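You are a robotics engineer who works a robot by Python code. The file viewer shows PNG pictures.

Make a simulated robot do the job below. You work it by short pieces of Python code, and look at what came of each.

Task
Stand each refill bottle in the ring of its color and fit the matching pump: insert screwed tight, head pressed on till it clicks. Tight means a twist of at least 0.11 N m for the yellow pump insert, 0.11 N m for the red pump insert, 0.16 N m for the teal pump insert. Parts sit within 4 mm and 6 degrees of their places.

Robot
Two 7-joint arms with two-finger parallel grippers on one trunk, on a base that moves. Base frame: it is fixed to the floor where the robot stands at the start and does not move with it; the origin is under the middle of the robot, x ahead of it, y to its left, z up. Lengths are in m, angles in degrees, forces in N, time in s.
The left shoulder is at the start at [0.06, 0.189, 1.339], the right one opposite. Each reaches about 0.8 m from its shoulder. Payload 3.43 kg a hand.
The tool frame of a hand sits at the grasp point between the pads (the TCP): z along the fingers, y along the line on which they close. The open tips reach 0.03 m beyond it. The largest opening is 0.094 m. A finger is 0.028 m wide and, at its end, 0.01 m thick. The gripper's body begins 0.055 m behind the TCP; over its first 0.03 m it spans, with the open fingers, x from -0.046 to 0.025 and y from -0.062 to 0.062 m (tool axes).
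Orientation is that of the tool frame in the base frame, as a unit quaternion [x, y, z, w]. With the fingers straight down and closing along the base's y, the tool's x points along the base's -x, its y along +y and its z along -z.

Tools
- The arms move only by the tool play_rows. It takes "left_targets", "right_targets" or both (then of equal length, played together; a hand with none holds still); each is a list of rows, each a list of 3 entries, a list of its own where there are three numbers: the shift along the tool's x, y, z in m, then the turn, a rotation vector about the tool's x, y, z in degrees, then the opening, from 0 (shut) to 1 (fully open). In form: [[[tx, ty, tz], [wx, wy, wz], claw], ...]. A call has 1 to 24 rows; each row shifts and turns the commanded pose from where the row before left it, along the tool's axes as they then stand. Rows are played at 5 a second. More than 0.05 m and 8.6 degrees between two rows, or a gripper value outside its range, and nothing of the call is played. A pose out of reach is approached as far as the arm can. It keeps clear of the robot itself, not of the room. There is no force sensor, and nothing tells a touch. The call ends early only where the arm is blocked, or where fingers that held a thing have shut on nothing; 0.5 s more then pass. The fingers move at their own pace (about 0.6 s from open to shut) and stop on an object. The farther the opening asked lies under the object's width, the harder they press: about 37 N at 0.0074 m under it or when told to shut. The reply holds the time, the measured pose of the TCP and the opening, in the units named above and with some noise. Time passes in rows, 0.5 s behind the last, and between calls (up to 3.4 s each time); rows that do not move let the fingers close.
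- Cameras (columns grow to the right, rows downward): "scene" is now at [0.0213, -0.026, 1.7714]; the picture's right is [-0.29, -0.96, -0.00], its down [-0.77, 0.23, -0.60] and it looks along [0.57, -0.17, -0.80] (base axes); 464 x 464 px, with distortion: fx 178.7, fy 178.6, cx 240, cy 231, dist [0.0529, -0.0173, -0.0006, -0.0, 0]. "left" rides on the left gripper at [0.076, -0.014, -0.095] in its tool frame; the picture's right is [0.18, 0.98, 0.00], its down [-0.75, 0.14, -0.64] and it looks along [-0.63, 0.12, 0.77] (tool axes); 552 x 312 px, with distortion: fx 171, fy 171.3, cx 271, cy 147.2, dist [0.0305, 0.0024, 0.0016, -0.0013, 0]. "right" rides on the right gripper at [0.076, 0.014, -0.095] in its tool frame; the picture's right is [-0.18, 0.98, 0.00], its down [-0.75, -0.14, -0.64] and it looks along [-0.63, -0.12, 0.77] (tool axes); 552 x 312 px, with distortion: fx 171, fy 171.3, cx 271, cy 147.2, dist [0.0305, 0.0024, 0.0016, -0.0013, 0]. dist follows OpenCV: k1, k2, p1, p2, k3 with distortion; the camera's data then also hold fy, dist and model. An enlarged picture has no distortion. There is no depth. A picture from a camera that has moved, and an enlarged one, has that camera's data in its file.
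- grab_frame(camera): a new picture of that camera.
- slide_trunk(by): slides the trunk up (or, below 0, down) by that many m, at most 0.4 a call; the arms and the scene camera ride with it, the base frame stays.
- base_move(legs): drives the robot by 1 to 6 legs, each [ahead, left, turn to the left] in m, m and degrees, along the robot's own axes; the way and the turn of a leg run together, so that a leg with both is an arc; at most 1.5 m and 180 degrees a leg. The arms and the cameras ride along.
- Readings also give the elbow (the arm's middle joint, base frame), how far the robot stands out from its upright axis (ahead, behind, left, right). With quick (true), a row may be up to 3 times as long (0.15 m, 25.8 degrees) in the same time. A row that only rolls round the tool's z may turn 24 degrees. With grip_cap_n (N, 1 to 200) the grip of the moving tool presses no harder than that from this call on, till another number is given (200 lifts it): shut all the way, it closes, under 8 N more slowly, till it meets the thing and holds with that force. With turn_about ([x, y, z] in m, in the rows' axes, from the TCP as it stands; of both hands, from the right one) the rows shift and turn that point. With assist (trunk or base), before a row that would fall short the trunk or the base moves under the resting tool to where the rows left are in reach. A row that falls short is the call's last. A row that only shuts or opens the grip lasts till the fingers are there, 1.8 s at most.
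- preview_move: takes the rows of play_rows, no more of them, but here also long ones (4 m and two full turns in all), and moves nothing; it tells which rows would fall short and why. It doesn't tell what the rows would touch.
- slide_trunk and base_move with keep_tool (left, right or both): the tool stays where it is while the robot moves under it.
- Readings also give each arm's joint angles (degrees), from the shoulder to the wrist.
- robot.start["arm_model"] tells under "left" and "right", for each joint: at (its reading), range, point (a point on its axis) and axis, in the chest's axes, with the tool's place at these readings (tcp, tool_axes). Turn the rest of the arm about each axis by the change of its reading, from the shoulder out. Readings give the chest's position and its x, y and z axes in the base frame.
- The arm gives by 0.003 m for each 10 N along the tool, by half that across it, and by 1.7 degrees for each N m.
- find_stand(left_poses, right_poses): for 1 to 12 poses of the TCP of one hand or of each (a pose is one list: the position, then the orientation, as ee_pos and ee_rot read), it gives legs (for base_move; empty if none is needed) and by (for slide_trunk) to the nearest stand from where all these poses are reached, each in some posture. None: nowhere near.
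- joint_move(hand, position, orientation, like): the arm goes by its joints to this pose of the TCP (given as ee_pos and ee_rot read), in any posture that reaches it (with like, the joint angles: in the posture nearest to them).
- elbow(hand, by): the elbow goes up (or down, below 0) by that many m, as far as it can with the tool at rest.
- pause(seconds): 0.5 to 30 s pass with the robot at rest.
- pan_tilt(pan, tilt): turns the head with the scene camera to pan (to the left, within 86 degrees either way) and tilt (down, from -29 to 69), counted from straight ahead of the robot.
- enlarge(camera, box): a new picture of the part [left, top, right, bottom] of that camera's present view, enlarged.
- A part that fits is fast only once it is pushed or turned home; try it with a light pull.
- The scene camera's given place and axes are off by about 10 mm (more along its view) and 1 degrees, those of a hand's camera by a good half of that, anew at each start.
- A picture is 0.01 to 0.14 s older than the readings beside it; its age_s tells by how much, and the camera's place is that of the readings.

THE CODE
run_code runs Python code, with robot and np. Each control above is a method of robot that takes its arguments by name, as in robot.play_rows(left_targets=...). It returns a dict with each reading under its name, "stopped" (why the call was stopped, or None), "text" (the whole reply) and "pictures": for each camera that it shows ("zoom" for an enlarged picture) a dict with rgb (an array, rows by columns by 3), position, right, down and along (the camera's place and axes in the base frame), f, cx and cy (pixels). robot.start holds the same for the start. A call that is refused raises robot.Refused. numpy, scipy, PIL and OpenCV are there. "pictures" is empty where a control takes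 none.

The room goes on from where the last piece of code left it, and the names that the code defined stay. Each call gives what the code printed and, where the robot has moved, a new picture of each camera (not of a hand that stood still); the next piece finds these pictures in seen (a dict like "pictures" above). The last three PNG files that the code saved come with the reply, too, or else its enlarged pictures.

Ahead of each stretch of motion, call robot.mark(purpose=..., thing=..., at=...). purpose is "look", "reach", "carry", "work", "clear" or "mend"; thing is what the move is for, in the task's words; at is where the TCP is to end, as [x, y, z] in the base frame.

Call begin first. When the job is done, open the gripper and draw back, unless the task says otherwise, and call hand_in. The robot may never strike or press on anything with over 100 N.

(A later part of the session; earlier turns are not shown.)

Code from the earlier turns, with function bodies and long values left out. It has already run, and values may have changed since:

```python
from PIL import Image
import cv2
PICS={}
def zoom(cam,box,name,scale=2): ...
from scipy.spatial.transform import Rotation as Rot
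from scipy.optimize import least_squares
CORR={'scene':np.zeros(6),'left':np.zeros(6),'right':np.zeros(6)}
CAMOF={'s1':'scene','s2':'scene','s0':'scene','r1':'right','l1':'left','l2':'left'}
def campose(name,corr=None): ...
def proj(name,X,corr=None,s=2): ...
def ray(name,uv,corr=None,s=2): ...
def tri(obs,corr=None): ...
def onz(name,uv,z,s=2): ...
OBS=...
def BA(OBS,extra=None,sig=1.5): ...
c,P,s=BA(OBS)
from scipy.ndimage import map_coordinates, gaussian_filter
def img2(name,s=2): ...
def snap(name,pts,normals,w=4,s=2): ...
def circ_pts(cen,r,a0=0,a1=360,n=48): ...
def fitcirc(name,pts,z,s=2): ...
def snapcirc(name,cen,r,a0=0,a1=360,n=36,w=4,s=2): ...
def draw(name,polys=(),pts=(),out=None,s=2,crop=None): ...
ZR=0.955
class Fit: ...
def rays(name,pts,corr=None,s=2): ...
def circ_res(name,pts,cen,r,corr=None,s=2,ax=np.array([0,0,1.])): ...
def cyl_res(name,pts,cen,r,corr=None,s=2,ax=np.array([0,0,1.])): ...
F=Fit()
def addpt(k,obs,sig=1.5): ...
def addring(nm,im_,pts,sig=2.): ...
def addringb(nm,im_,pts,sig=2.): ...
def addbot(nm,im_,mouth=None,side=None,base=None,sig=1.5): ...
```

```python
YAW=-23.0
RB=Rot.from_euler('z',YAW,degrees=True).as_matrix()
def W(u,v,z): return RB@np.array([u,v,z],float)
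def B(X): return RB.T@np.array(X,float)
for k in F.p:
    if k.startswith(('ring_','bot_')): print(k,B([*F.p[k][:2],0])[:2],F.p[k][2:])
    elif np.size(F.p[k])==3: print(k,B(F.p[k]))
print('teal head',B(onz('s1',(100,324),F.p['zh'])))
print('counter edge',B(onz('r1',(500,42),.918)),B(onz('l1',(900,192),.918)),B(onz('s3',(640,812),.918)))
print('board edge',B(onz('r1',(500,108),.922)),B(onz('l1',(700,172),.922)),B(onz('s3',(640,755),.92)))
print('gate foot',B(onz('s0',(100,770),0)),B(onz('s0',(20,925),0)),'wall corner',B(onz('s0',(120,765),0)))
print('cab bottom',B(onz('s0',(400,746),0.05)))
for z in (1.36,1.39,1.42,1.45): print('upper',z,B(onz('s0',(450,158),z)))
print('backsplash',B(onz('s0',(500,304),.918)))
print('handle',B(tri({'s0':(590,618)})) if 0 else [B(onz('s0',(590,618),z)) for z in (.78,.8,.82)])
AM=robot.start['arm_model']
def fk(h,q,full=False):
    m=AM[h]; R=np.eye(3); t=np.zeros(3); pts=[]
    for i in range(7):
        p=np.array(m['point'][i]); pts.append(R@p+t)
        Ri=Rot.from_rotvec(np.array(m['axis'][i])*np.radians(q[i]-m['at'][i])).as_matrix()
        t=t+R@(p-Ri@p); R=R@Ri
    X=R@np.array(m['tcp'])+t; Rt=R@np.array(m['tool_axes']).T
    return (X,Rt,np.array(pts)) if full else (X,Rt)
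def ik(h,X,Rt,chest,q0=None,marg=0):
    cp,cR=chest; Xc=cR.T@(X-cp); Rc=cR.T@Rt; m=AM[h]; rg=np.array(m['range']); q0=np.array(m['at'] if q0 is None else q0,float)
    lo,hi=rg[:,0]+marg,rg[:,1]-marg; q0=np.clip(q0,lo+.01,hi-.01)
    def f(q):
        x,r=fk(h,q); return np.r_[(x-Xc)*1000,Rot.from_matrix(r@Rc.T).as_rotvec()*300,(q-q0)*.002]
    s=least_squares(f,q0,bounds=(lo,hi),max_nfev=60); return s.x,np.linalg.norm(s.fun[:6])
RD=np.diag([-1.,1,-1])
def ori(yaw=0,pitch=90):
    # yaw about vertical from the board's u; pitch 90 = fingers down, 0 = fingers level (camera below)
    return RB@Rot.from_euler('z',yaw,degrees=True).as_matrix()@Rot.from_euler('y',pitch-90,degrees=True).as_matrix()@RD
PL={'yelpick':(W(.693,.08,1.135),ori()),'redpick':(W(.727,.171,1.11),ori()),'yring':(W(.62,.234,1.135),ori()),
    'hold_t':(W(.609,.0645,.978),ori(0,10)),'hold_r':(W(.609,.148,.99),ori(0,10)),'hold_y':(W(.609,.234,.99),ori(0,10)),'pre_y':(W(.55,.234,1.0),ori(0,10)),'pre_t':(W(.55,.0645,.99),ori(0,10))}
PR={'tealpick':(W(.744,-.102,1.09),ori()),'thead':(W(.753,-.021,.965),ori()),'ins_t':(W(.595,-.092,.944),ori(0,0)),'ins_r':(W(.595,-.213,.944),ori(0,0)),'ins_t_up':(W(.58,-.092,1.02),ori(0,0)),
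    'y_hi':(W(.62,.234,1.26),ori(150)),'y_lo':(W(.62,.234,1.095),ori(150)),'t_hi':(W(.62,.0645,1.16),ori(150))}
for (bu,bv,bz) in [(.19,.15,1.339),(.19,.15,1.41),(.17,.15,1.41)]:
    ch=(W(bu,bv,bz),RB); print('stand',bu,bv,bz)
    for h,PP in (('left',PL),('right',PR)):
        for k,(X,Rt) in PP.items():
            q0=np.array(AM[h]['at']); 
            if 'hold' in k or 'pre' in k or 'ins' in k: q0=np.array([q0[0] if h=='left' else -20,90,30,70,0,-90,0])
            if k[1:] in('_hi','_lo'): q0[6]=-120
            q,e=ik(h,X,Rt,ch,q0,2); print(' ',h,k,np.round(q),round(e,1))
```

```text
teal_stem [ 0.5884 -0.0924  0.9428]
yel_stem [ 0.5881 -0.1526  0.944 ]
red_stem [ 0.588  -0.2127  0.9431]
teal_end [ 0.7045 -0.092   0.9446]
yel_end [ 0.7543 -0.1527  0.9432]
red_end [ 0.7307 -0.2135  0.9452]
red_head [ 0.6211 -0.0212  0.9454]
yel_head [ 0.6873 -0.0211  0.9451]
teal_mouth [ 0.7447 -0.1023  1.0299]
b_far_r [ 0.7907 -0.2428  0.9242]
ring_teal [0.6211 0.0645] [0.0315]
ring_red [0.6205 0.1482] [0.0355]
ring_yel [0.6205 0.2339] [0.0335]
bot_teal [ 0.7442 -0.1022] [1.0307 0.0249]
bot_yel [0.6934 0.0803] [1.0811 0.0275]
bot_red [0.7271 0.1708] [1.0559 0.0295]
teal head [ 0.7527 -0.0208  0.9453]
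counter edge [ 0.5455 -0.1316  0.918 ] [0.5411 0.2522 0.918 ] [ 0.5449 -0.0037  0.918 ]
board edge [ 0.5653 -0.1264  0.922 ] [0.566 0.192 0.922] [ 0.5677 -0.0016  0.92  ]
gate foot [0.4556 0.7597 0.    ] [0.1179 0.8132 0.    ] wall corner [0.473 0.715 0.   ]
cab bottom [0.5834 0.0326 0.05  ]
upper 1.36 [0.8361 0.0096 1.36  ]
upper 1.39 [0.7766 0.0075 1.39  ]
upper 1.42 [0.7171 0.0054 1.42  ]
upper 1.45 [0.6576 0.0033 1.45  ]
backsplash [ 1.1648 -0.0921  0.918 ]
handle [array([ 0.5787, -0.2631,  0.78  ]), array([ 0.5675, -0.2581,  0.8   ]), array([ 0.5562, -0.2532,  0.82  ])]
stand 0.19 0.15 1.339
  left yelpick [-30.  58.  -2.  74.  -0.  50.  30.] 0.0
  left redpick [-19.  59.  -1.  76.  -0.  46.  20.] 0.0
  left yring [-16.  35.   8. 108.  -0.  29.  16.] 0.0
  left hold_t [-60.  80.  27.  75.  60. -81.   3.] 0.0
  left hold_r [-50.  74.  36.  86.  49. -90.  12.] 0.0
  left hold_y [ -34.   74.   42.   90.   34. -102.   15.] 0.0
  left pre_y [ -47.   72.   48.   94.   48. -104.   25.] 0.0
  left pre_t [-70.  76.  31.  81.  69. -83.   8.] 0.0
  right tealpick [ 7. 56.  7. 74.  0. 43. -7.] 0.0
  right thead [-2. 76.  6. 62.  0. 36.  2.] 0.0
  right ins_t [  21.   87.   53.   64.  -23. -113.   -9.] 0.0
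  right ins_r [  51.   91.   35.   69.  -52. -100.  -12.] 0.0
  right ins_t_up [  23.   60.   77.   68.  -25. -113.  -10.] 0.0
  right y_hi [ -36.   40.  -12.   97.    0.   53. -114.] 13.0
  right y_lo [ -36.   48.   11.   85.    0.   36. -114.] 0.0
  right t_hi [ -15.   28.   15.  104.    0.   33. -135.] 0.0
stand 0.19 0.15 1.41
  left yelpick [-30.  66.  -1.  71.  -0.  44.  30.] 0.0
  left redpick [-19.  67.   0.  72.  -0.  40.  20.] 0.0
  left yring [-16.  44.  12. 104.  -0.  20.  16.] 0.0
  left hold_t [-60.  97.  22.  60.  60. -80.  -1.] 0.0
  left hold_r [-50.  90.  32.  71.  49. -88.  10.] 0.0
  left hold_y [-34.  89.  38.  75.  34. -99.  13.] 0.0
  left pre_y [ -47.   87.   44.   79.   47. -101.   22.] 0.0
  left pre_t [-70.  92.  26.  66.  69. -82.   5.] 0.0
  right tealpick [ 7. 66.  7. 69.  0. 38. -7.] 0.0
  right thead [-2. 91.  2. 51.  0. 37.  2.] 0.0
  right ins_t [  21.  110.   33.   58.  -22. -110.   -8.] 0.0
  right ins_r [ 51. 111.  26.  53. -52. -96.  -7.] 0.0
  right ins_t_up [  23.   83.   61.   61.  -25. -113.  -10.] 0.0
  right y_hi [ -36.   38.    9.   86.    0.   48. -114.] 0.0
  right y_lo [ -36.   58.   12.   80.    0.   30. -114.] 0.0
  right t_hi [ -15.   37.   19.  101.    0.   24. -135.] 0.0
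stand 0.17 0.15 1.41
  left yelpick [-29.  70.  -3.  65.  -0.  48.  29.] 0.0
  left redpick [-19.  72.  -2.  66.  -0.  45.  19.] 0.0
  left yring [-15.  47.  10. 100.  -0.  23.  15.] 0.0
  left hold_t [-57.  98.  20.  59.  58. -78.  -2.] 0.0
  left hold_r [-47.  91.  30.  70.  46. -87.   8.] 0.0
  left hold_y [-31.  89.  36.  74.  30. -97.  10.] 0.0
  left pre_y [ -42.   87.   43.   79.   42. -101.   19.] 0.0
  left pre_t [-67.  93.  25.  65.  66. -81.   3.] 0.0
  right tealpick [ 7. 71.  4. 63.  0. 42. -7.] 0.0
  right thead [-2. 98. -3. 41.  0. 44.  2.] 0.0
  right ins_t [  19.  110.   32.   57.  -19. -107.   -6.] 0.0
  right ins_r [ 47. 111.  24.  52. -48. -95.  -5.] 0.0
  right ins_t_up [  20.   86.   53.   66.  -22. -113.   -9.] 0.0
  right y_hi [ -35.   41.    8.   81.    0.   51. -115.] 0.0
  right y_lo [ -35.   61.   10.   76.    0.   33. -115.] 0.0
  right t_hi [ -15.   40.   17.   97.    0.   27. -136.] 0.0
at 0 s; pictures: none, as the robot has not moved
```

```python
d=W(.18,.15,0)[:2]; th=np.radians(YAW)
V=np.array([[np.sin(th),-(1-np.cos(th))],[1-np.cos(th),np.sin(th)]])/th
leg=np.linalg.solve(V,d); print(leg)
robot.mark(purpose='reach',thing='yellow refill bottle',at=list(map(float,W(.693,.08,1.096))))
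r=robot.base_move(legs=[[float(leg[0]),float(leg[1]),YAW]]); print(r['text'])
r=robot.slide_trunk(by=0.055); print(r['text'])
LAST=r
print(B(r['chest position']),B(r['left_ee_pos']),B(r['right_ee_pos']))
```

```text
[0.2077 0.1119]
time_s: 2.3
left_ee_pos: [0.5409, -0.092, 1.2017]
left_ee_rot: [0.204, 0.979, 0.001, -0.002]
left_finger_gap: 0.0941
left_joint angles: [-35.9, 23.2, 5.7, 115.0, 0.0, 36.1, 35.9]
left_elbow: [0.4452, 0.0681, 1.6067]
right_ee_pos: [0.3759, -0.3785, 1.177]
right_ee_rot: [0.204, 0.979, 0.002, -0.002]
right_finger_gap: 0.0939
right_joint angles: [32.2, 12.7, 19.3, 121.8, 0.0, 26.3, -32.2]
right_elbow: [0.2894, -0.2537, 1.6106]
trunk travel left (down, up): [-0.911, 0.079]
robot x, y, heading: [0.2282, 0.0684, -23.7]
stands out: [0.407, 0.256, 0.28, 0.411]
chest position: [0.2287, 0.0652, 1.3392]
chest axes: [[0.9167, -0.3997, -0.0024], [0.3997, 0.9167, 0.0005], [0.002, -0.0014, 1.0]]
head pan, tilt: [-16.9, 53.2]
time_s: 3.5
left_ee_pos: [0.5393, -0.0923, 1.2592]
left_ee_rot: [0.204, 0.979, 0.001, -0.002]
left_finger_gap: 0.0941
left_joint angles: [-35.9, 23.4, 5.5, 115.1, 0.0, 36.0, 35.9]
left_elbow: [0.4438, 0.0709, 1.6632]
right_ee_pos: [0.3762, -0.3785, 1.2314]
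right_ee_rot: [0.204, 0.979, 0.002, -0.001]
right_finger_gap: 0.0939
right_joint angles: [32.1, 12.6, 19.6, 121.6, 0.0, 26.3, -32.2]
right_elbow: [0.2908, -0.253, 1.6639]
trunk travel left (down, up): [-0.966, 0.024]
robot x, y, heading: [0.2281, 0.0684, -23.7]
stands out: [0.406, 0.256, 0.279, 0.412]
chest position: [0.2272, 0.0658, 1.3936]
chest axes: [[0.9166, -0.3997, -0.0016], [0.3997, 0.9166, 0.0013], [0.0009, -0.0019, 1.0]]
head pan, tilt: [-16.9, 53.2]
[0.1834 0.1493 1.3936] [0.5325 0.1258 1.2592] [ 0.4942 -0.2014  1.2314]
at 4 s; pictures: scene, right, left
```

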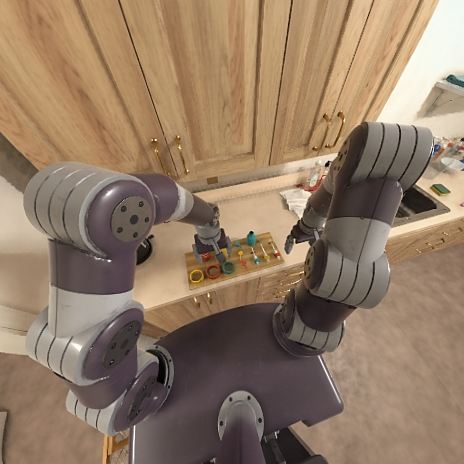

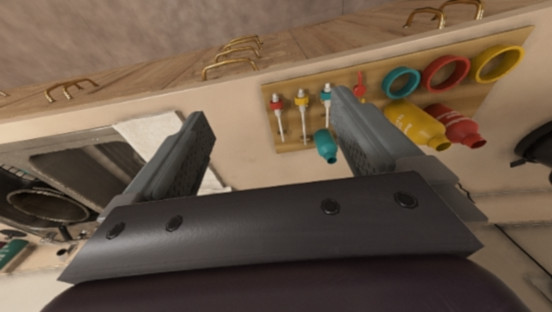

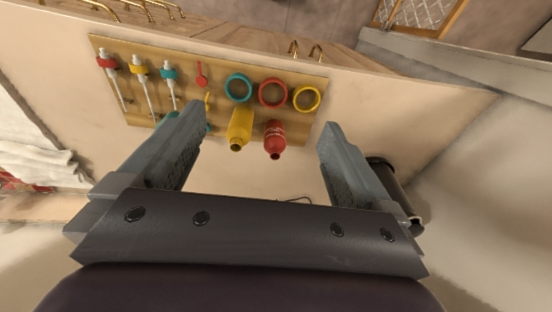

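```python
def full(cam,name=None):
    r=robot.grab_frame(camera=cam); name=name or cam; PICS[name]=r['pictures'][cam]; CAMOF[name]=cam; return r
def zoomat(cam,X,name,k=6,scale=2):
    full(cam); uv=proj(cam,np.array(X,float),s=1); h,w=PICS[cam]['rgb'].shape[:2]
    bw,bh=w/k/2,h/k/2
    cx=np.clip(uv[0],bw,w-bw); cy=np.clip(uv[1],bh,h-bh)
    CAMOF[name]=cam
    return zoom(cam,[int(round(a)) for a in(cx-bw,cy-bh,cx+bw,cy+bh)],name,scale)
r=full('left'); print(r.keys(), r['text'])
for i in range(3):
    r=full('left'); print(PICS['left']['position'],PICS['left']['along'])
zoomat('left',W(.685,.15,.96),'l5',3.3)
zoomat('right',W(.68,-.13,.94),'r2',3.5)
zoomat('scene',W(.63,.13,.95),'s4',6)
```

```text
dict_keys(['stopped', 'text', 'taken', 'pictures']) taken
[ 0.4643 -0.0756  1.3527] [ 0.6246 -0.1411 -0.7681]
[ 0.4643 -0.0756  1.3527] [ 0.6246 -0.1411 -0.7681]
[ 0.4643 -0.0756  1.3527] [ 0.6246 -0.1411 -0.7681]
l5 566.1 281.8 244.9 (315, 552, 3)
r2 603.5 133.6 243.8 (315, 552, 3)
s4 1071.3 371.7 12.0 (464, 464, 3)
at 4 s; pictures: l5.png, r2.png, s4.png
```

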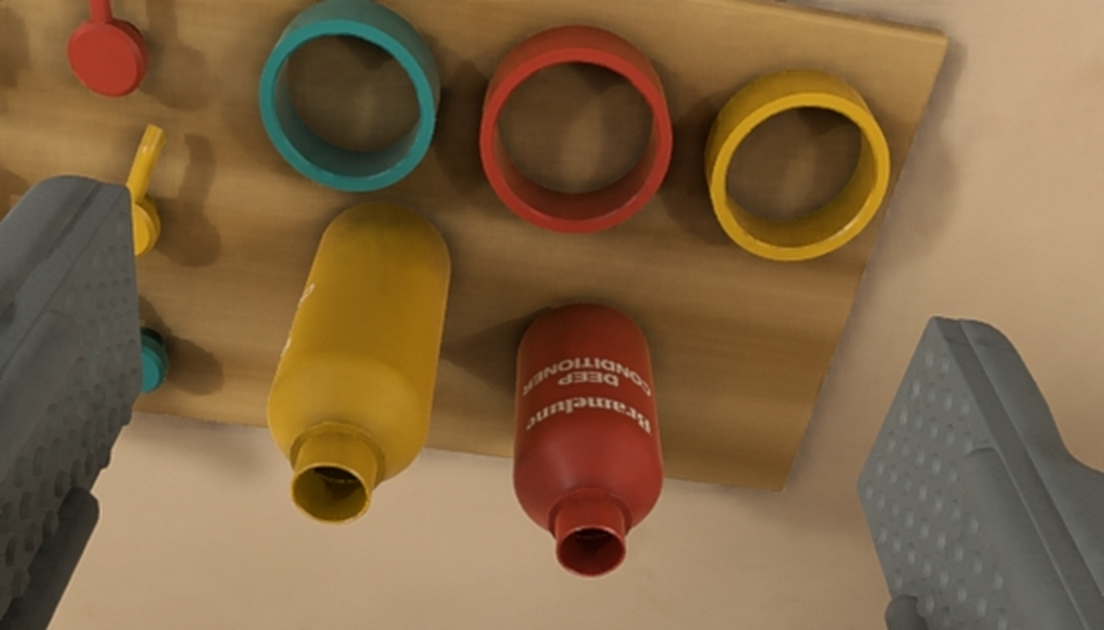

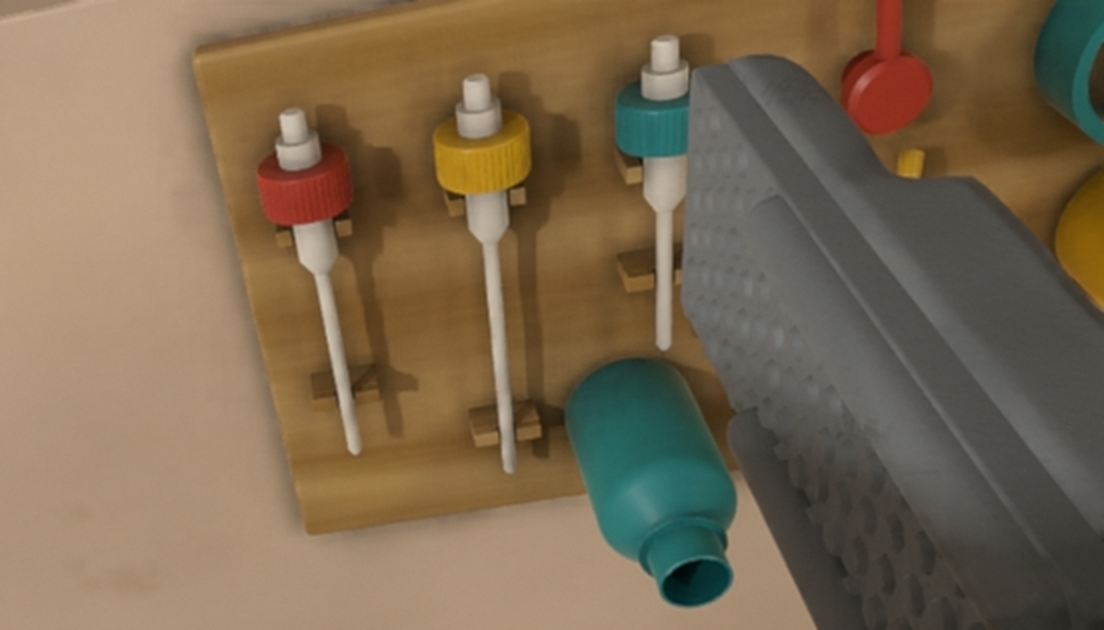

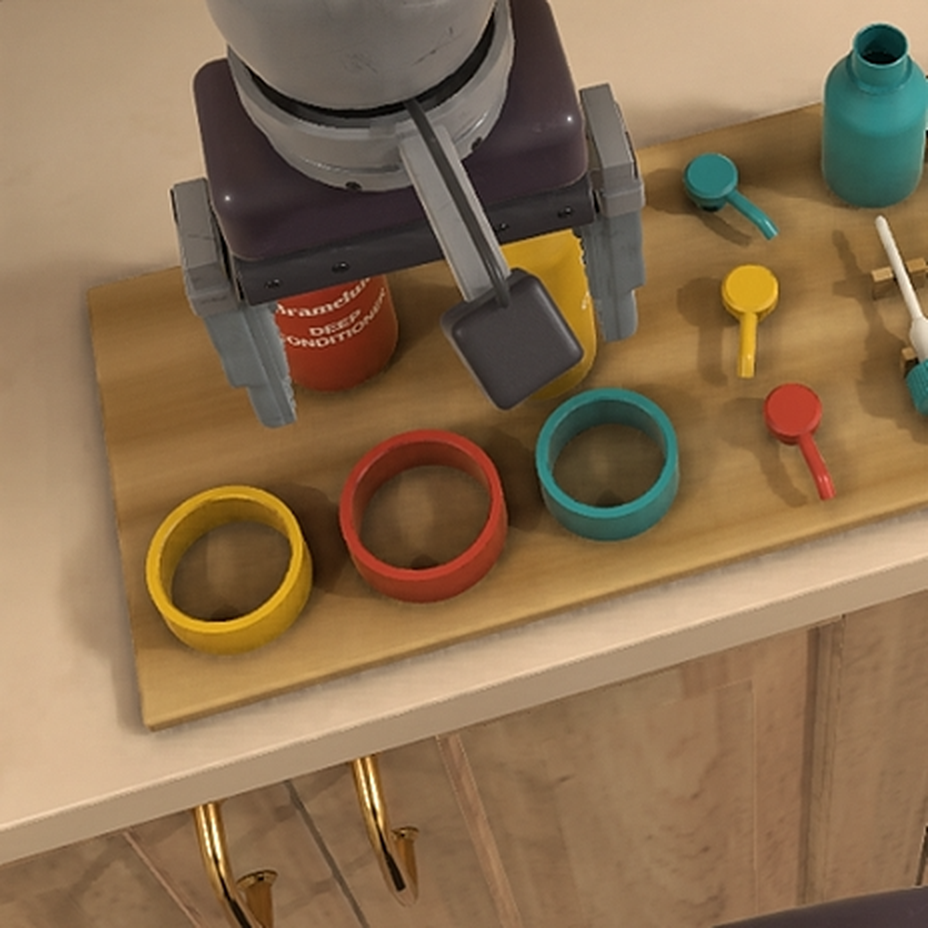

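```python
zoomat('left',W(.66,-.13,.94),'l6',3.3)
zoomat('right',W(.66,.14,.98),'r3',2.8)
zoomat('scene',W(.65,-.11,.94),'s5',6)
```

```text
l6 578.6 648.1 345.2 (315, 552, 3)
r3 491.4 -197.4 286.7 (315, 552, 3)
s5 1081.6 126.6 90.4 (464, 464, 3)
at 4 s; pictures: l6.png, r3.png, s5.png
```

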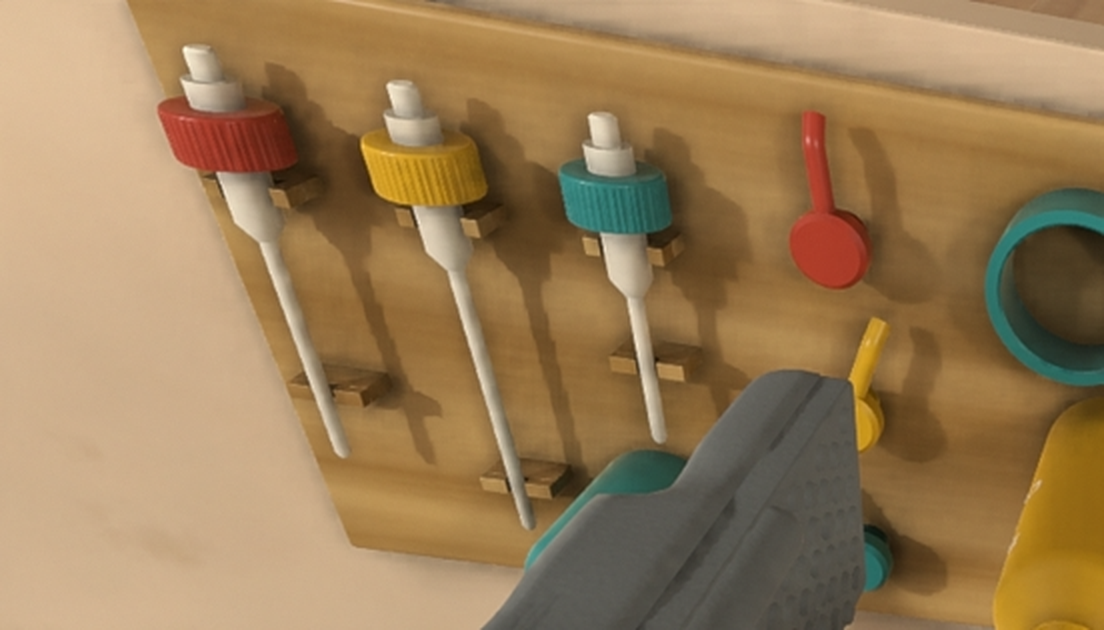

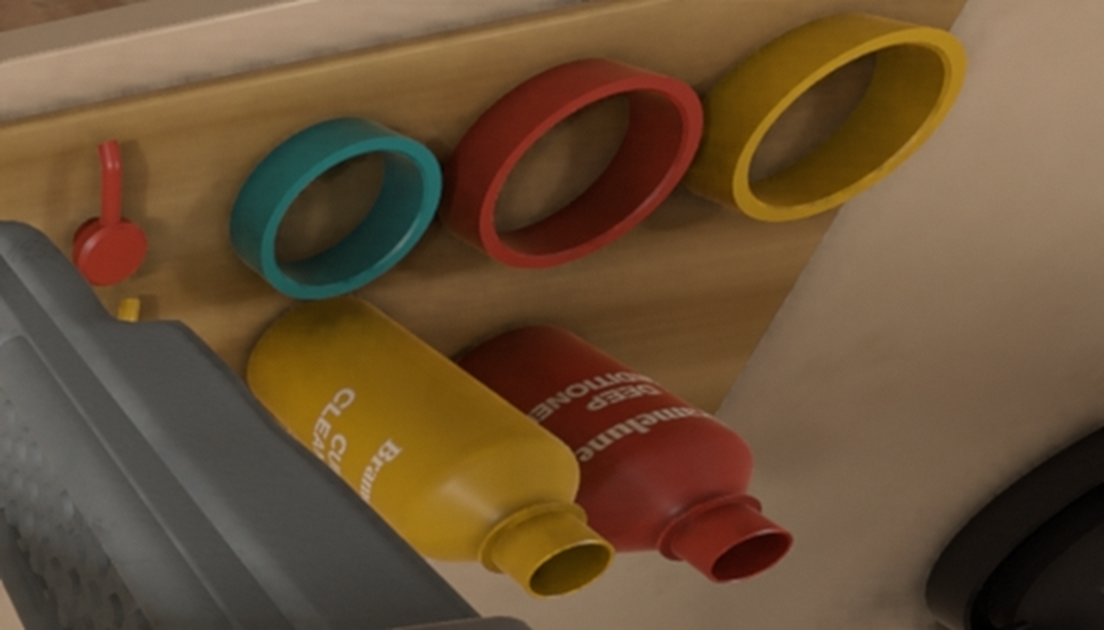

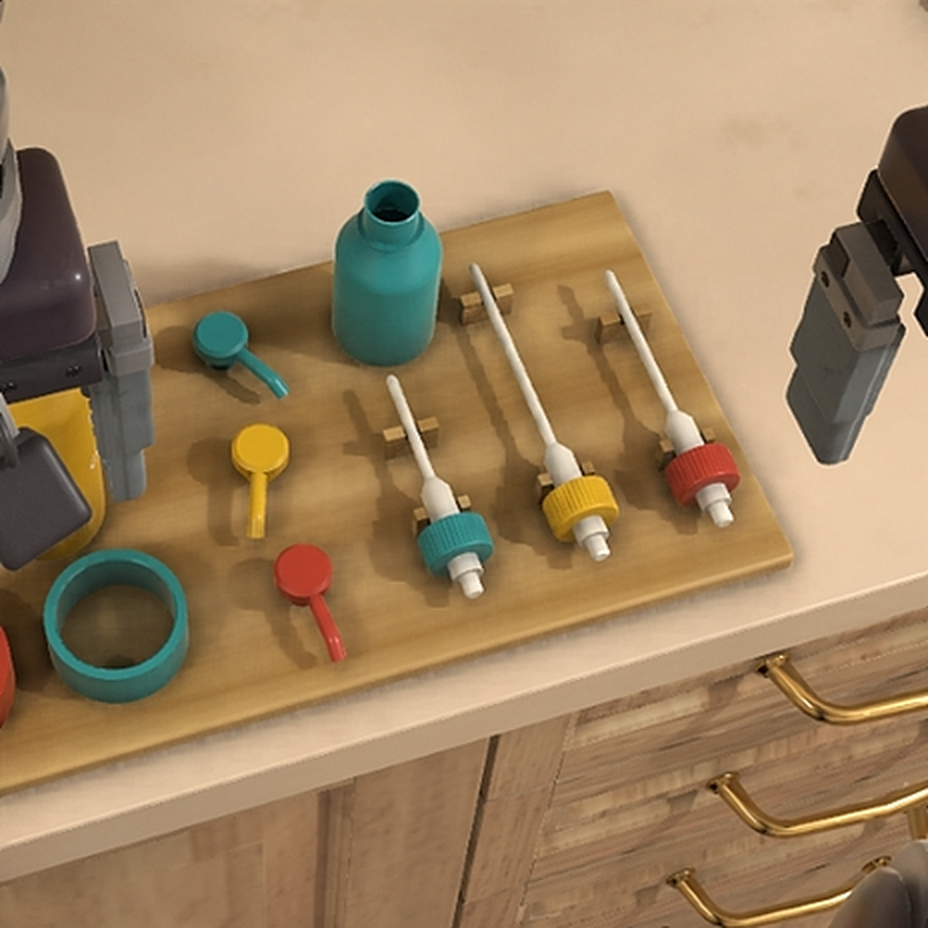

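```python
for n in ('r2','l5','s4'): print(n,PICS[n]['position'])
addpt('teal_stem',{'s5':(474,590),'r2':(665,41),'l6':(601,116)})
addpt('yel_stem',{'s5':(601,552),'r2':(475,79),'l6':(401,84)})
addpt('red_stem',{'s5':(724,519),'r2':(291,114),'l6':(197,48)})
addpt('teal_end',{'s5':(393,381),'r2':(664,345),'l6':(659,439)})
addpt('yel_end',{'s5':(474,268),'r2':(509,468),'l6':(529,525)})
addpt('red_end',{'s5':(610,275),'r2':(354,450),'l6':(343,453)})
addpt('red_head',{'s5':(304,569),'s4':(793,409),'r2':(890,95),'l6':(828,252),'r3':(113,254)})
addpt('yel_head',{'s5':(260,447),'s4':(750,288)})
def autocirc(im_,pts,z,n=14,w=3):
    x,_=fitcirc(im_,pts,z); return snapcirc(im_,[x[0],x[1],z],x[2],0,360-360/n,n=n,w=w)
zr=F.p['zr']
addring('teal','l5',autocirc('l5',[(259,100),(436,108),(345,19),(352,192)],zr))
addring('red','l5',autocirc('l5',[(480,136),(672,143),(575,47),(577,233)],zr))
addring('yel','l5',autocirc('l5',[(710,185),(890,170),(805,92),(792,261)],zr))
addring('teal','s4',autocirc('s4',[(536,455),(679,450),(607,388),(607,518)],zr))
addring('red','s4',autocirc('s4',[(339,508),(505,502),(425,429),(420,581)],zr))
addring('yel','s4',autocirc('s4',[(146,567),(305,552),(232,486),(218,633)],zr))
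addring('teal','r3',autocirc('r3',[(261,255),(442,180),(385,136),(315,299)],zr))
addring('red','r3',autocirc('r3',[(478,225),(704,115),(650,74),(530,267)],zr))
addring('yel','r3',autocirc('r3',[(732,185),(966,60),(920,27),(778,222)],zr))
def mouth(nm,im_,pts): return autocirc(im_,pts,F.p['bot_'+nm][2],10,2.5)
addbot('yel','l5',mouth('yel','l5',[(291,490),(371,496),(328,464),(334,523)]),[(321,245),(271,400),(450,270),(428,430)])
addbot('red','l5',mouth('red','l5',[(556,549),(626,551),(591,525),(591,576)]),[(517,365),(513,470),(650,365),(663,470)])
addbot('yel','r3',mouth('yel','r3',[(527,582),(614,553),(592,539),(548,598)]),[(375,307),(560,442),(262,402),(405,541)])
addbot('red','r3',mouth('red','r3',[(708,573),(792,540),(772,528),(728,583)]),[(570,335),(735,435)])
addbot('teal','r2',mouth('teal','r2',[(660,587),(733,575),(701,556),(690,607)]),[(566,430),(604,535),(685,382),(733,483)])
addbot('teal','s5',mouth('teal','s5',[(364,202),(420,202),(392,180),(392,225)]),[(334,255),(332,320),(442,260),(434,325)])
F.solve()
CORR.update({k:F.p[k] for k in CORR})
for k in F.p:
    if k.startswith(('ring_','bot_')): print(k,B([*F.p[k][:2],0])[:2],F.p[k][2:])
    elif np.size(F.p[k])==3: print(k,B(F.p[k]))
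zoom('scene',[130,110,290,270],'s6'); CAMOF['s6']='scene'
zoomat('right',W(.55,-.26,.86),'r4',3.5)
zoomat('left',W(.55,.2,.86),'l7',3.5)
```

```text
r2 [ 0.3113 -0.3352  1.3262]
l5 [ 0.4643 -0.0756  1.3527]
s4 [0.2364 0.0344 1.8265]
scene [ 0.005   0.0083  0.0089  0.008  -0.0151 -0.0077] +- [0.0027 0.0032 0.0037 0.0027 0.0029 0.0033]
left [ 0.0002  0.0009 -0.0015  0.0048 -0.0009  0.0091] +- [0.0021 0.0023 0.0031 0.0017 0.0028 0.0031]
right [-0.0002  0.0085  0.0083 -0.0044  0.0107  0.0061] +- [0.0012 0.0023 0.0027 0.0024 0.003  0.0032]
teal_stem [ 0.505  -0.3113  0.9484] +- [0.0014 0.0015 0.0039]
yel_stem [ 0.4818 -0.3661  0.9494] +- [0.0012 0.0013 0.0039]
red_stem [ 0.4586 -0.4205  0.9488] +- [0.001  0.0011 0.0039]
teal_end [ 0.6089 -0.355   0.9516] +- [0.0017 0.0017 0.004 ]
yel_end [ 0.6313 -0.429   0.9496] +- [0.0017 0.0016 0.004 ]
red_end [ 0.5857 -0.4745  0.9525] +- [0.0015 0.0014 0.004 ]
red_head [ 0.56   -0.259   0.9531] +- [0.0016 0.0018 0.0039]
yel_head [ 0.6201 -0.2842  0.9528] +- [0.0018 0.0019 0.0039]
teal_mouth [ 0.6421 -0.3802  1.0343] +- [0.0022 0.002  0.004 ]
b_far_r [ 0.6287 -0.5231  0.9322] +- [0.0026 0.0023 0.0046]
zb 0.9331 +- [0.004]
zr 0.9575 +- [0.0039]
zi 0.9499 +- [0.004]
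zh 0.9529 +- [0.0039]
rm 0.012 +- [0.0001]
ring_teal [ 0.5946 -0.1819  0.031 ] +- [0.0019 0.0021 0.0002]
ring_red [ 0.6265 -0.1059  0.0349] +- [0.0022 0.0024 0.0002]
ring_yel [ 0.6596 -0.0281  0.0329] +- [0.0025 0.0028 0.0002]
bot_teal [ 0.6413 -0.3796  1.0352  0.0244] +- [0.0017 0.0017 0.0038 0.0002]
bot_yel [ 0.6657 -0.195   1.0844  0.0268] +- [0.0021 0.0022 0.0037 0.0002]
bot_red [ 0.7315 -0.1265  1.0593  0.0289] +- [0.0025 0.0026 0.0037 0.0002]
{'pr_s': 1.17, 'pr_l': 0.72, 'pr_r': 1.61, 'teal_stem_s1r1l2': 0.87, 'yel_stem_s1r1l2': 0.35, 'red_stem_r1l2': 0.5, 'teal_end_s1r1l2': 0.54, 'yel_end_s1r1l2': 0.28, 'red_end_s1r1l2': 0.84, 'red_head_s1r1s2': 0.9, 'yel_head_s1r1s2': 0.53, 'teal_mouth_s1l2': 0.8, 'b_far_r_s1r1l2': 0.38, 'lev': 1.49, 'levh': 0.31, 'ring_teals2': 0.32, 'ring_redl3': 0.37, 'ring_yell3': 0.17, 'ring_reds2': 1.01, 'ring_teall1': 0.32, 'ringb_teals2': 0.44, 'ringb_redl3': 0.5, 'ringb_yell3': 1.46, 'bot_tealms1': 1.18, 'bot_tealss1': 0.46, 'bot_tealbs1': 1.04, 'bot_tealml4': 0.69, 'bot_tealsl4': 1.58, 'bot_tealbl4': 0.56, 'bot_tealsr1': 0.43, 'bot_tealbr1': 1.89, 'bot_yelms2': 1.43, 'bot_yelss2': 1.04, 'bot_yelsl1': 0.48, 'bot_yelbl1': 0.19, 'bot_redms2': 1.44, 'bot_redss2': 0.86, 'bot_redbs2': 0.48, 'bot_redsl1': 1.18, 'bot_redbl1': 0.24, 'teal_stem_s5r2l6': 0.84, 'yel_stem_s5r2l6': 1.07, 'red_stem_s5r2l6': 0.9, 'teal_end_s5r2l6': 0.86, 'yel_end_s5r2l6': 0.53, 'red_end_s5r2l6': 0.67, 'red_head_s5s4r2l6r3': 0.56, 'yel_head_s5s4': 0.44, 'ring_teall5': 0.44, 'ring_redl5': 0.46, 'ring_yell5': 0.48, 'ring_teals4': 0.28, 'ring_reds4': 0.36, 'ring_yels4': 0.18, 'ring_tealr3': 0.26, 'ring_redr3': 0.22, 'ring_yelr3': 0.22, 'bot_yelml5': 0.76, 'bot_yelsl5': 0.86, 'bot_redml5': 0.56, 'bot_redsl5': 0.41, 'bot_yelmr3': 0.8, 'bot_yelsr3': 0.57, 'bot_redmr3': 0.63,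 'bot_redsr3': 0.68, 'bot_tealmr2': 0.86, 'bot_tealsr2': 0.66, 'bot_tealms5': 0.57, 'bot_tealss5': 0.78}
teal_stem [ 0.5865 -0.0893  0.9484]
yel_stem [ 0.5866 -0.1487  0.9494]
red_stem [ 0.5865 -0.2078  0.9488]
teal_end [ 0.6992 -0.0889  0.9516]
yel_end [ 0.7487 -0.1482  0.9496]
red_end [ 0.7245 -0.2079  0.9525]
red_head [ 0.6167 -0.0197  0.9531]
yel_head [ 0.6819 -0.0193  0.9528]
teal_mouth [ 0.7397 -0.0991  1.0343]
b_far_r [ 0.7831 -0.2359  0.9322]
ring_teal [0.6184 0.0649] [0.031]
ring_red [0.6181 0.1473] [0.0349]
ring_yel [0.6181 0.2318] [0.0329]
bot_teal [ 0.7387 -0.0988] [1.0352 0.0244]
bot_yel [0.689  0.0806] [1.0844 0.0268]
bot_red [0.7227 0.1693] [1.0593 0.0289]
s6 526.0 317.7 349.0 (464, 464, 3)
r4 602.9 344.4 423.9 (315, 552, 3)
l7 606.4 186.8 468.6 (315, 552, 3)
at 4 s; pictures: s6.png, r4.png, l7.png
```

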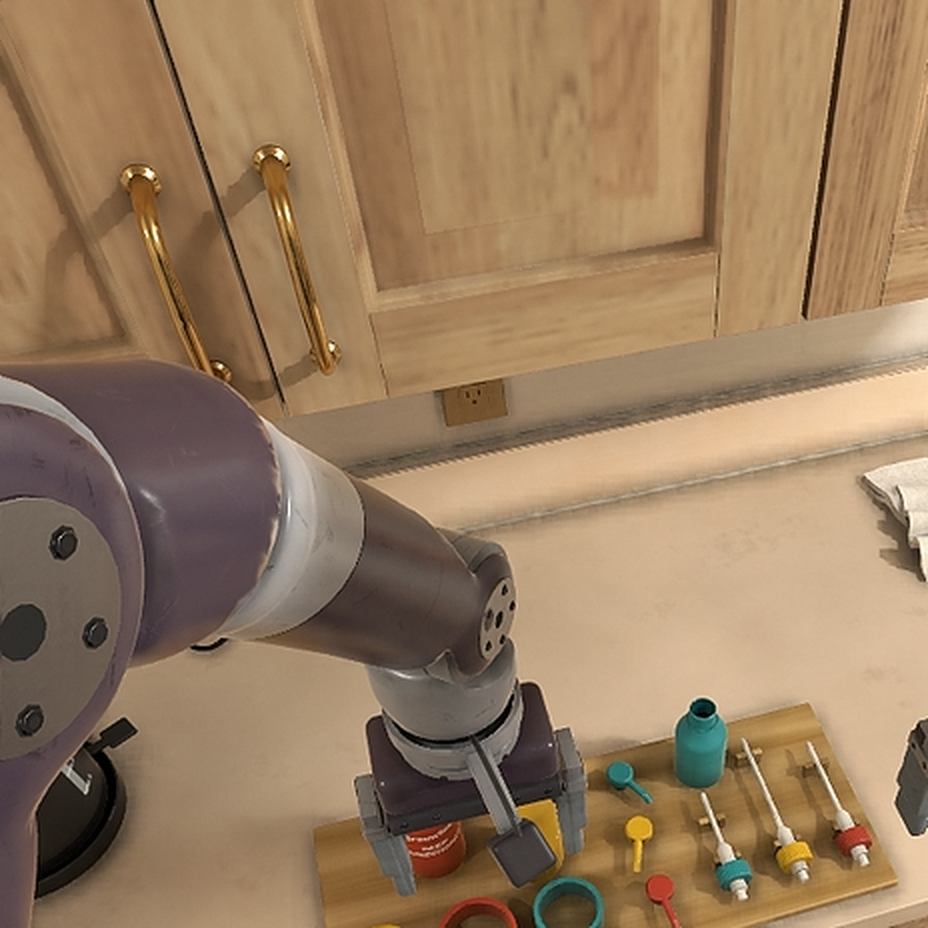

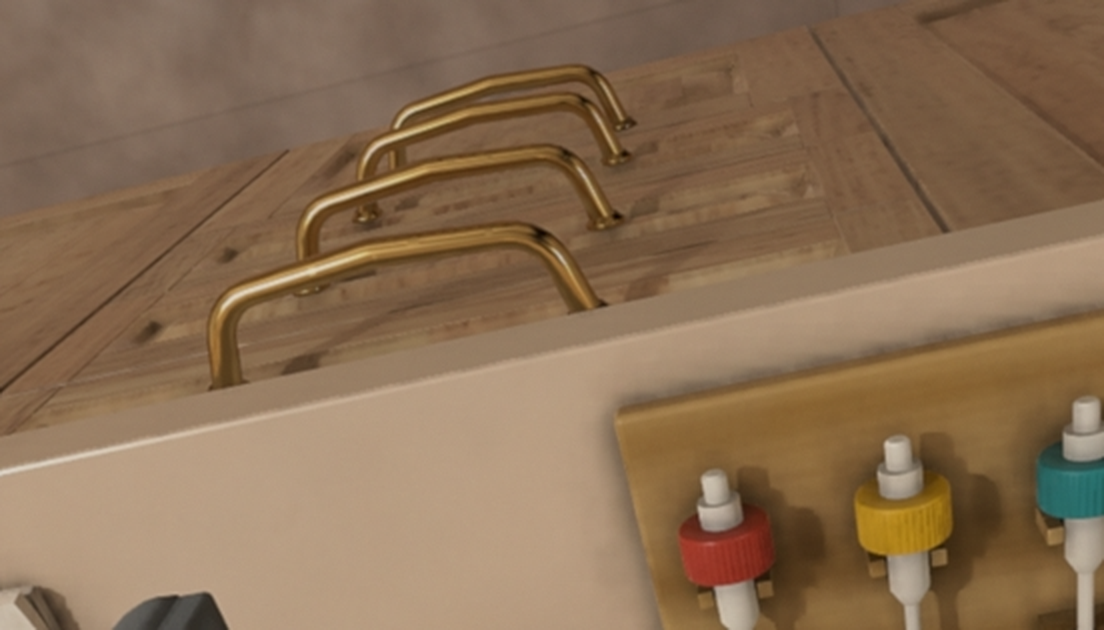

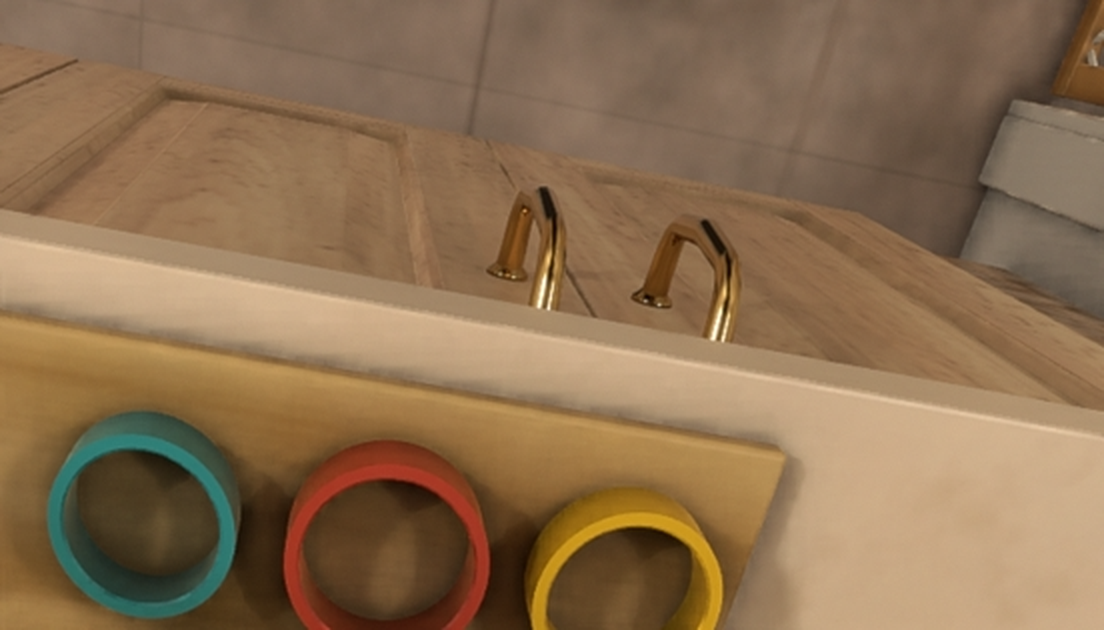

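```python
print('upper corner',B(tri({'s0':(302,151),'s6':(287,415)})),B(tri({'s0':(638,168),'s6':(805,318)})),'handle',B(tri({'s0':(329,118),'s6':(329,368)})))
print('drawer handle',B(tri({'s5':(828,712),'r4':(533,235)})),B(tri({'s5':(772,827),'r4':(558,155)})))
print('door handle base',B(tri({'s4':(404,836),'l7':(507,270)})),B(tri({'s4':(257,881),'l7':(652,297)})))
zc=F.p['zb']-.01
print('counter edge',B(onz('r4',(500,369),zc)),B(onz('l7',(500,325),zc)),B(onz('s5',(600,667),zc)))
print('door handle top',B(tri({'s4':(366,758),'l7':(543,307)})))
for cam,box,n in (('left',[150,85,350,199],'lf'),('right',[165,70,365,184],'rf')):
    zoom(cam,box,n,3); CAMOF[n]=cam
```

```text
upper corner [0.8488 0.1858 1.3487] [ 0.8504 -0.204   1.3486] handle [0.8239 0.1467 1.3978]
drawer handle [ 0.5356 -0.2651  0.8126] [ 0.5355 -0.2663  0.6578]
door handle base [0.566  0.2003 0.7052] [0.5676 0.2751 0.6978]
counter edge [ 0.5483 -0.2707  0.9231] [0.5454 0.1725 0.9231] [ 0.5478 -0.1354  0.9231]
door handle top [0.5491 0.1959 0.8684]
lf 474.4 331.7 171.6 (315, 552, 3)
rf 474.4 291.5 212.8 (315, 552, 3)
at 4 s; pictures: lf.png, rf.png
```

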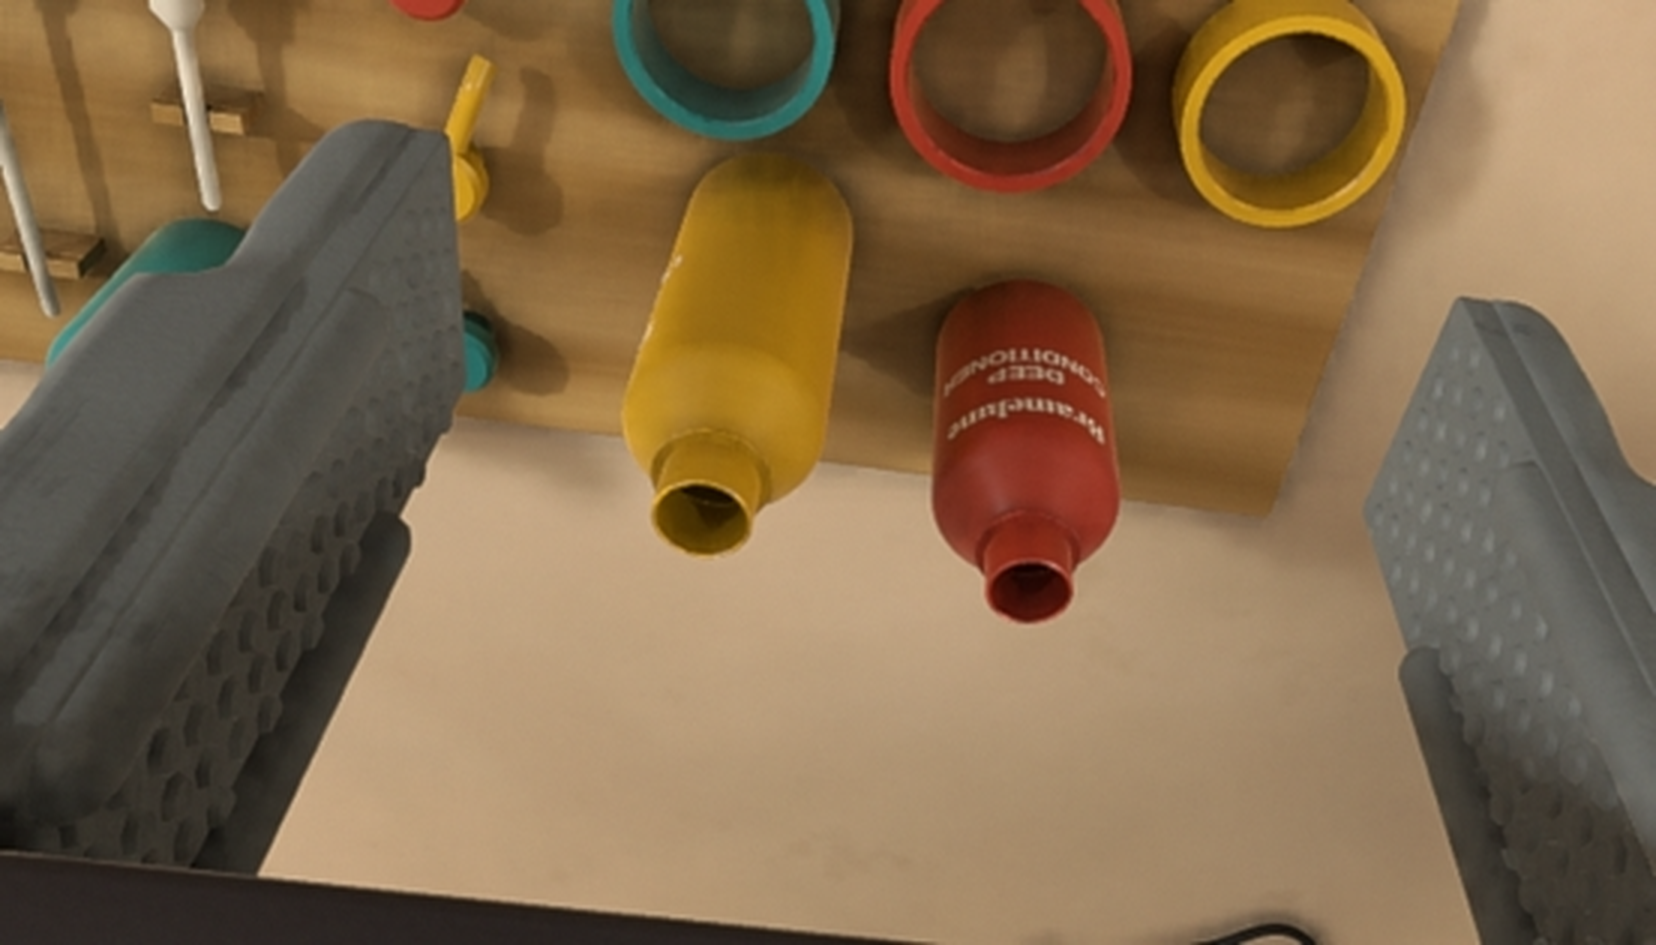

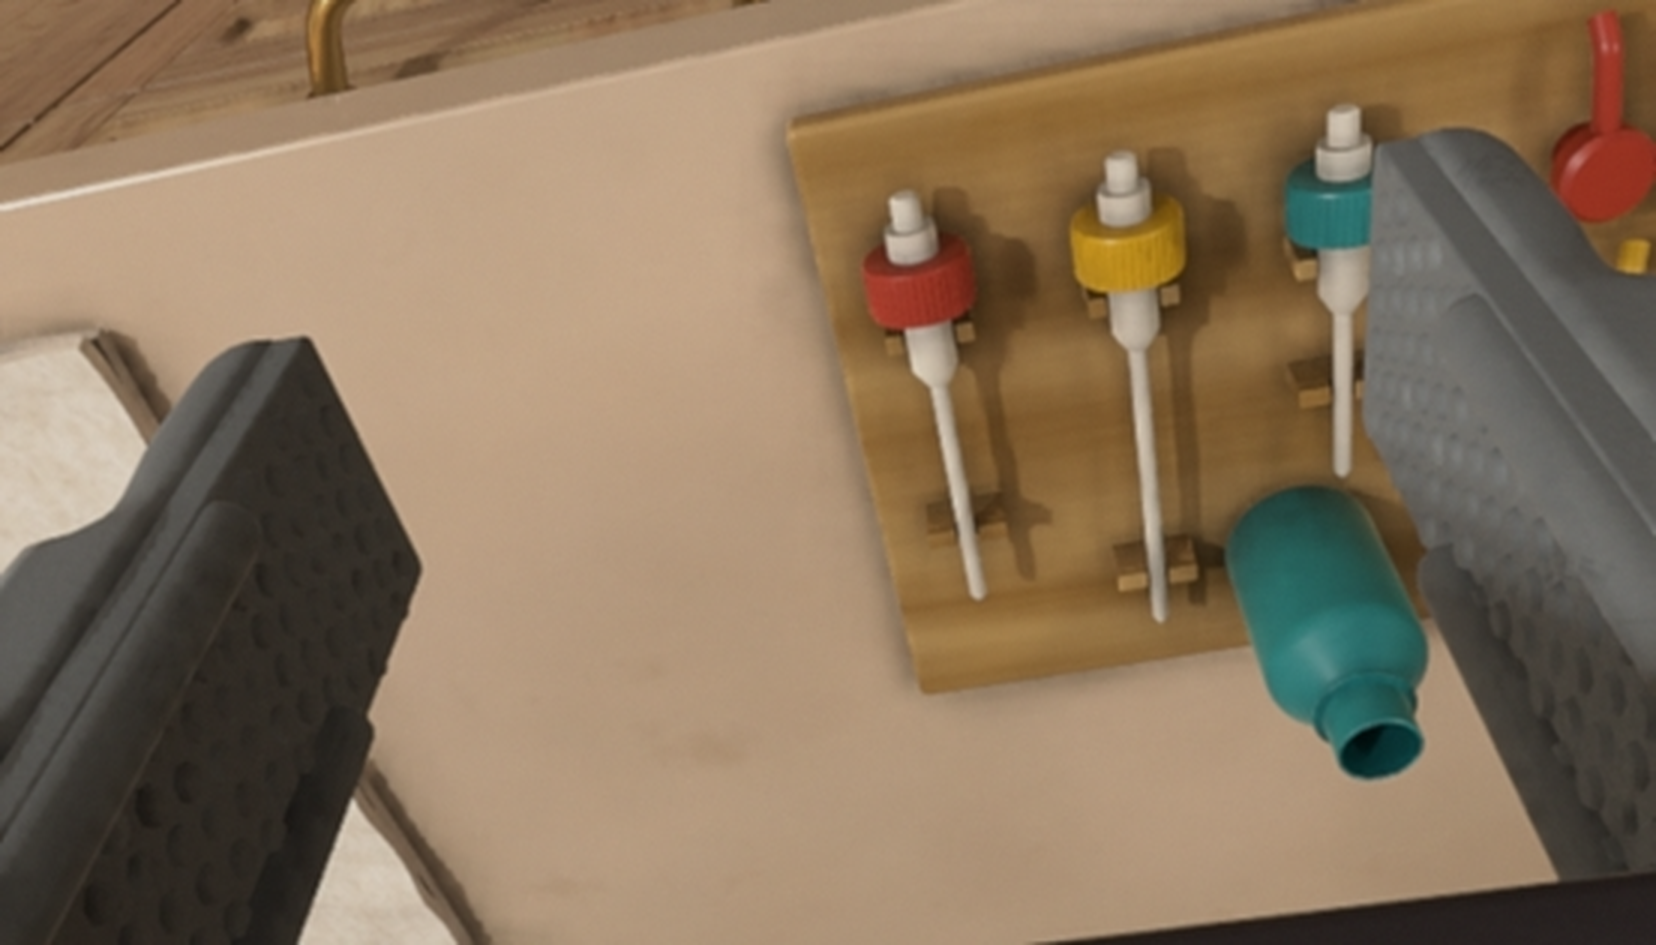

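```python
def ortho(R):
    U,_,Vt=np.linalg.svd(R); return U@Vt
CT={'left':(np.array([.076,-.0142,-.095]),ortho(np.array([[.1848,.9828,0],[-.754,.1416,-.6414],[-.6303,.1186,.7672]]).T)),
    'right':(np.array([.076,.0142,-.095]),ortho(np.array([[-.1848,.9828,0],[-.754,-.1416,-.6414],[-.6303,-.1186,.7672]]).T))}
def intool(name):
    h=CAMOF[name]; p=dict(PICS[name]); o,R=CT[h]
    p.update(position=o,right=R[:,0],down=R[:,1],along=R[:,2]); PICS[name+'T']=p; CAMOF[name+'T']=h; return name+'T'
def tcp_from(p,h):
    R=ortho(np.stack([p['right'],p['down'],p['along']],1)); Rt=R@CT[h][1].T
    return np.array(p['position'])-Rt@CT[h][0],Rt
def tcp(h):
    full(h); return tcp_from(PICS[h],h)
intool('lf');intool('rf')
FO={'lfT':[(446,132),(467,385),(1455,299),(1365,510)],'rfT':[(308,338),(422,571),(1375,146),(1364,412)]}
F.p['fing']=np.array([.012,-.012,.047,.03,.03])
def fpts(f): return np.array([[f[0],-f[2],f[3]],[f[1],-f[2],f[4]],[f[0],f[2],f[3]],[f[1],f[2],f[4]]])
for n in FO:
    print(n,np.array([onz(n,uv,.03,3) for uv in FO[n]]))
    F.add(n,lambda p,n=n:(proj(n,fpts(p['fing']),p,3)-np.array(FO[n]))/3.)
F.add('fingprior',lambda p:np.array([(p['fing'][0]+p['fing'][1])/.001,(p['fing'][2]-.047)/.0003,(p['fing'][3]-.03)/.0007,(p['fing'][4]-p['fing'][3])/.0002]))
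def report():
    for k in ('scene','left','right','fing','zb','zr','zi','zh','rm'): print(k,np.round(F.p[k],4))
    for k in F.p:
        if k.startswith(('ring_','bot_')): print(k,B([*F.p[k][:2],0])[:2],F.p[k][2:])
        elif np.size(F.p[k])==3: print(k,B(F.p[k]))
    print({n:v for n,v in ((n,round(float(np.sqrt(np.mean(np.square(fn(F.p))))),2)) for n,fn in F.terms) if v>1})
F.solve(False); CORR.update({k:F.p[k] for k in CORR}); report()
for h in('left','right'):
    X,R=tcp(h); print(h,X,LAST[h+'_ee_pos'],Rot.from_matrix(R).as_quat(),LAST[h+'_ee_rot'])
```

```text
lfT [[ 0.0104 -0.0542  0.03  ]
 [-0.0187 -0.0538  0.03  ]
 [ 0.0098  0.0466  0.03  ]
 [-0.0186  0.047   0.03  ]]
rfT [[ 0.009  -0.0525  0.03  ]
 [-0.0197 -0.0526  0.03  ]
 [ 0.0089  0.0481  0.03  ]
 [-0.0188  0.0481  0.03  ]]
scene [ 0.0011  0.0117  0.0105  0.007  -0.0144 -0.0069]
left [ 0.0044 -0.0023  0.0055  0.0059 -0.0022  0.01  ]
right [ 0.001   0.003   0.0139 -0.0054  0.011   0.0075]
fing [ 0.013  -0.0137  0.0471  0.0297  0.0296]
zb 0.9225
zr 0.9472
zi 0.9394
zh 0.9426
rm 0.0121
teal_stem [ 0.588  -0.0869  0.9379]
yel_stem [ 0.588  -0.1468  0.9388]
red_stem [ 0.5878 -0.2065  0.9382]
teal_end [ 0.7016 -0.0866  0.9411]
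yel_end [ 0.7514 -0.1465  0.9392]
red_end [ 0.7269 -0.2066  0.942 ]
red_head [ 0.6184 -0.0167  0.9427]
yel_head [ 0.6841 -0.0164  0.9425]
teal_mouth [ 0.7423 -0.0969  1.0246]
b_far_r [ 0.7858 -0.2349  0.9218]
ring_teal [0.6202 0.0685] [0.0312]
ring_red [0.62   0.1516] [0.0351]
ring_yel [0.6201 0.2367] [0.0332]
bot_teal [ 0.7413 -0.0967] [1.0254 0.0246]
bot_yel [0.6914 0.0843] [1.075 0.027]
bot_red [0.7253 0.1736] [1.05   0.0291]
{'pr_s': 1.29, 'pr_l': 1.15, 'pr_r': 1.56, 'lev': 1.53, 'ringb_yell3': 1.48, 'bot_tealms1': 1.23, 'bot_tealsl4': 1.63, 'bot_tealbr1': 2.1, 'bot_yelms2': 1.49, 'bot_yelss2': 1.13, 'bot_redms2': 1.42, 'bot_redsl1': 1.21, 'yel_stem_s5r2l6': 1.1}
left [ 0.5396 -0.0927  1.2576] [0.5393, -0.0923, 1.2592] [ 0.2049  0.9788  0.0019 -0.0007] [0.204, 0.979, 0.001, -0.002]
right [ 0.375  -0.3784  1.2309] [0.3762, -0.3785, 1.2314] [ 0.2043  0.9789  0.0007 -0.0016] [0.204, 0.979, 0.002, -0.001]
at 4 s; pictures: none, as the robot has not moved
```

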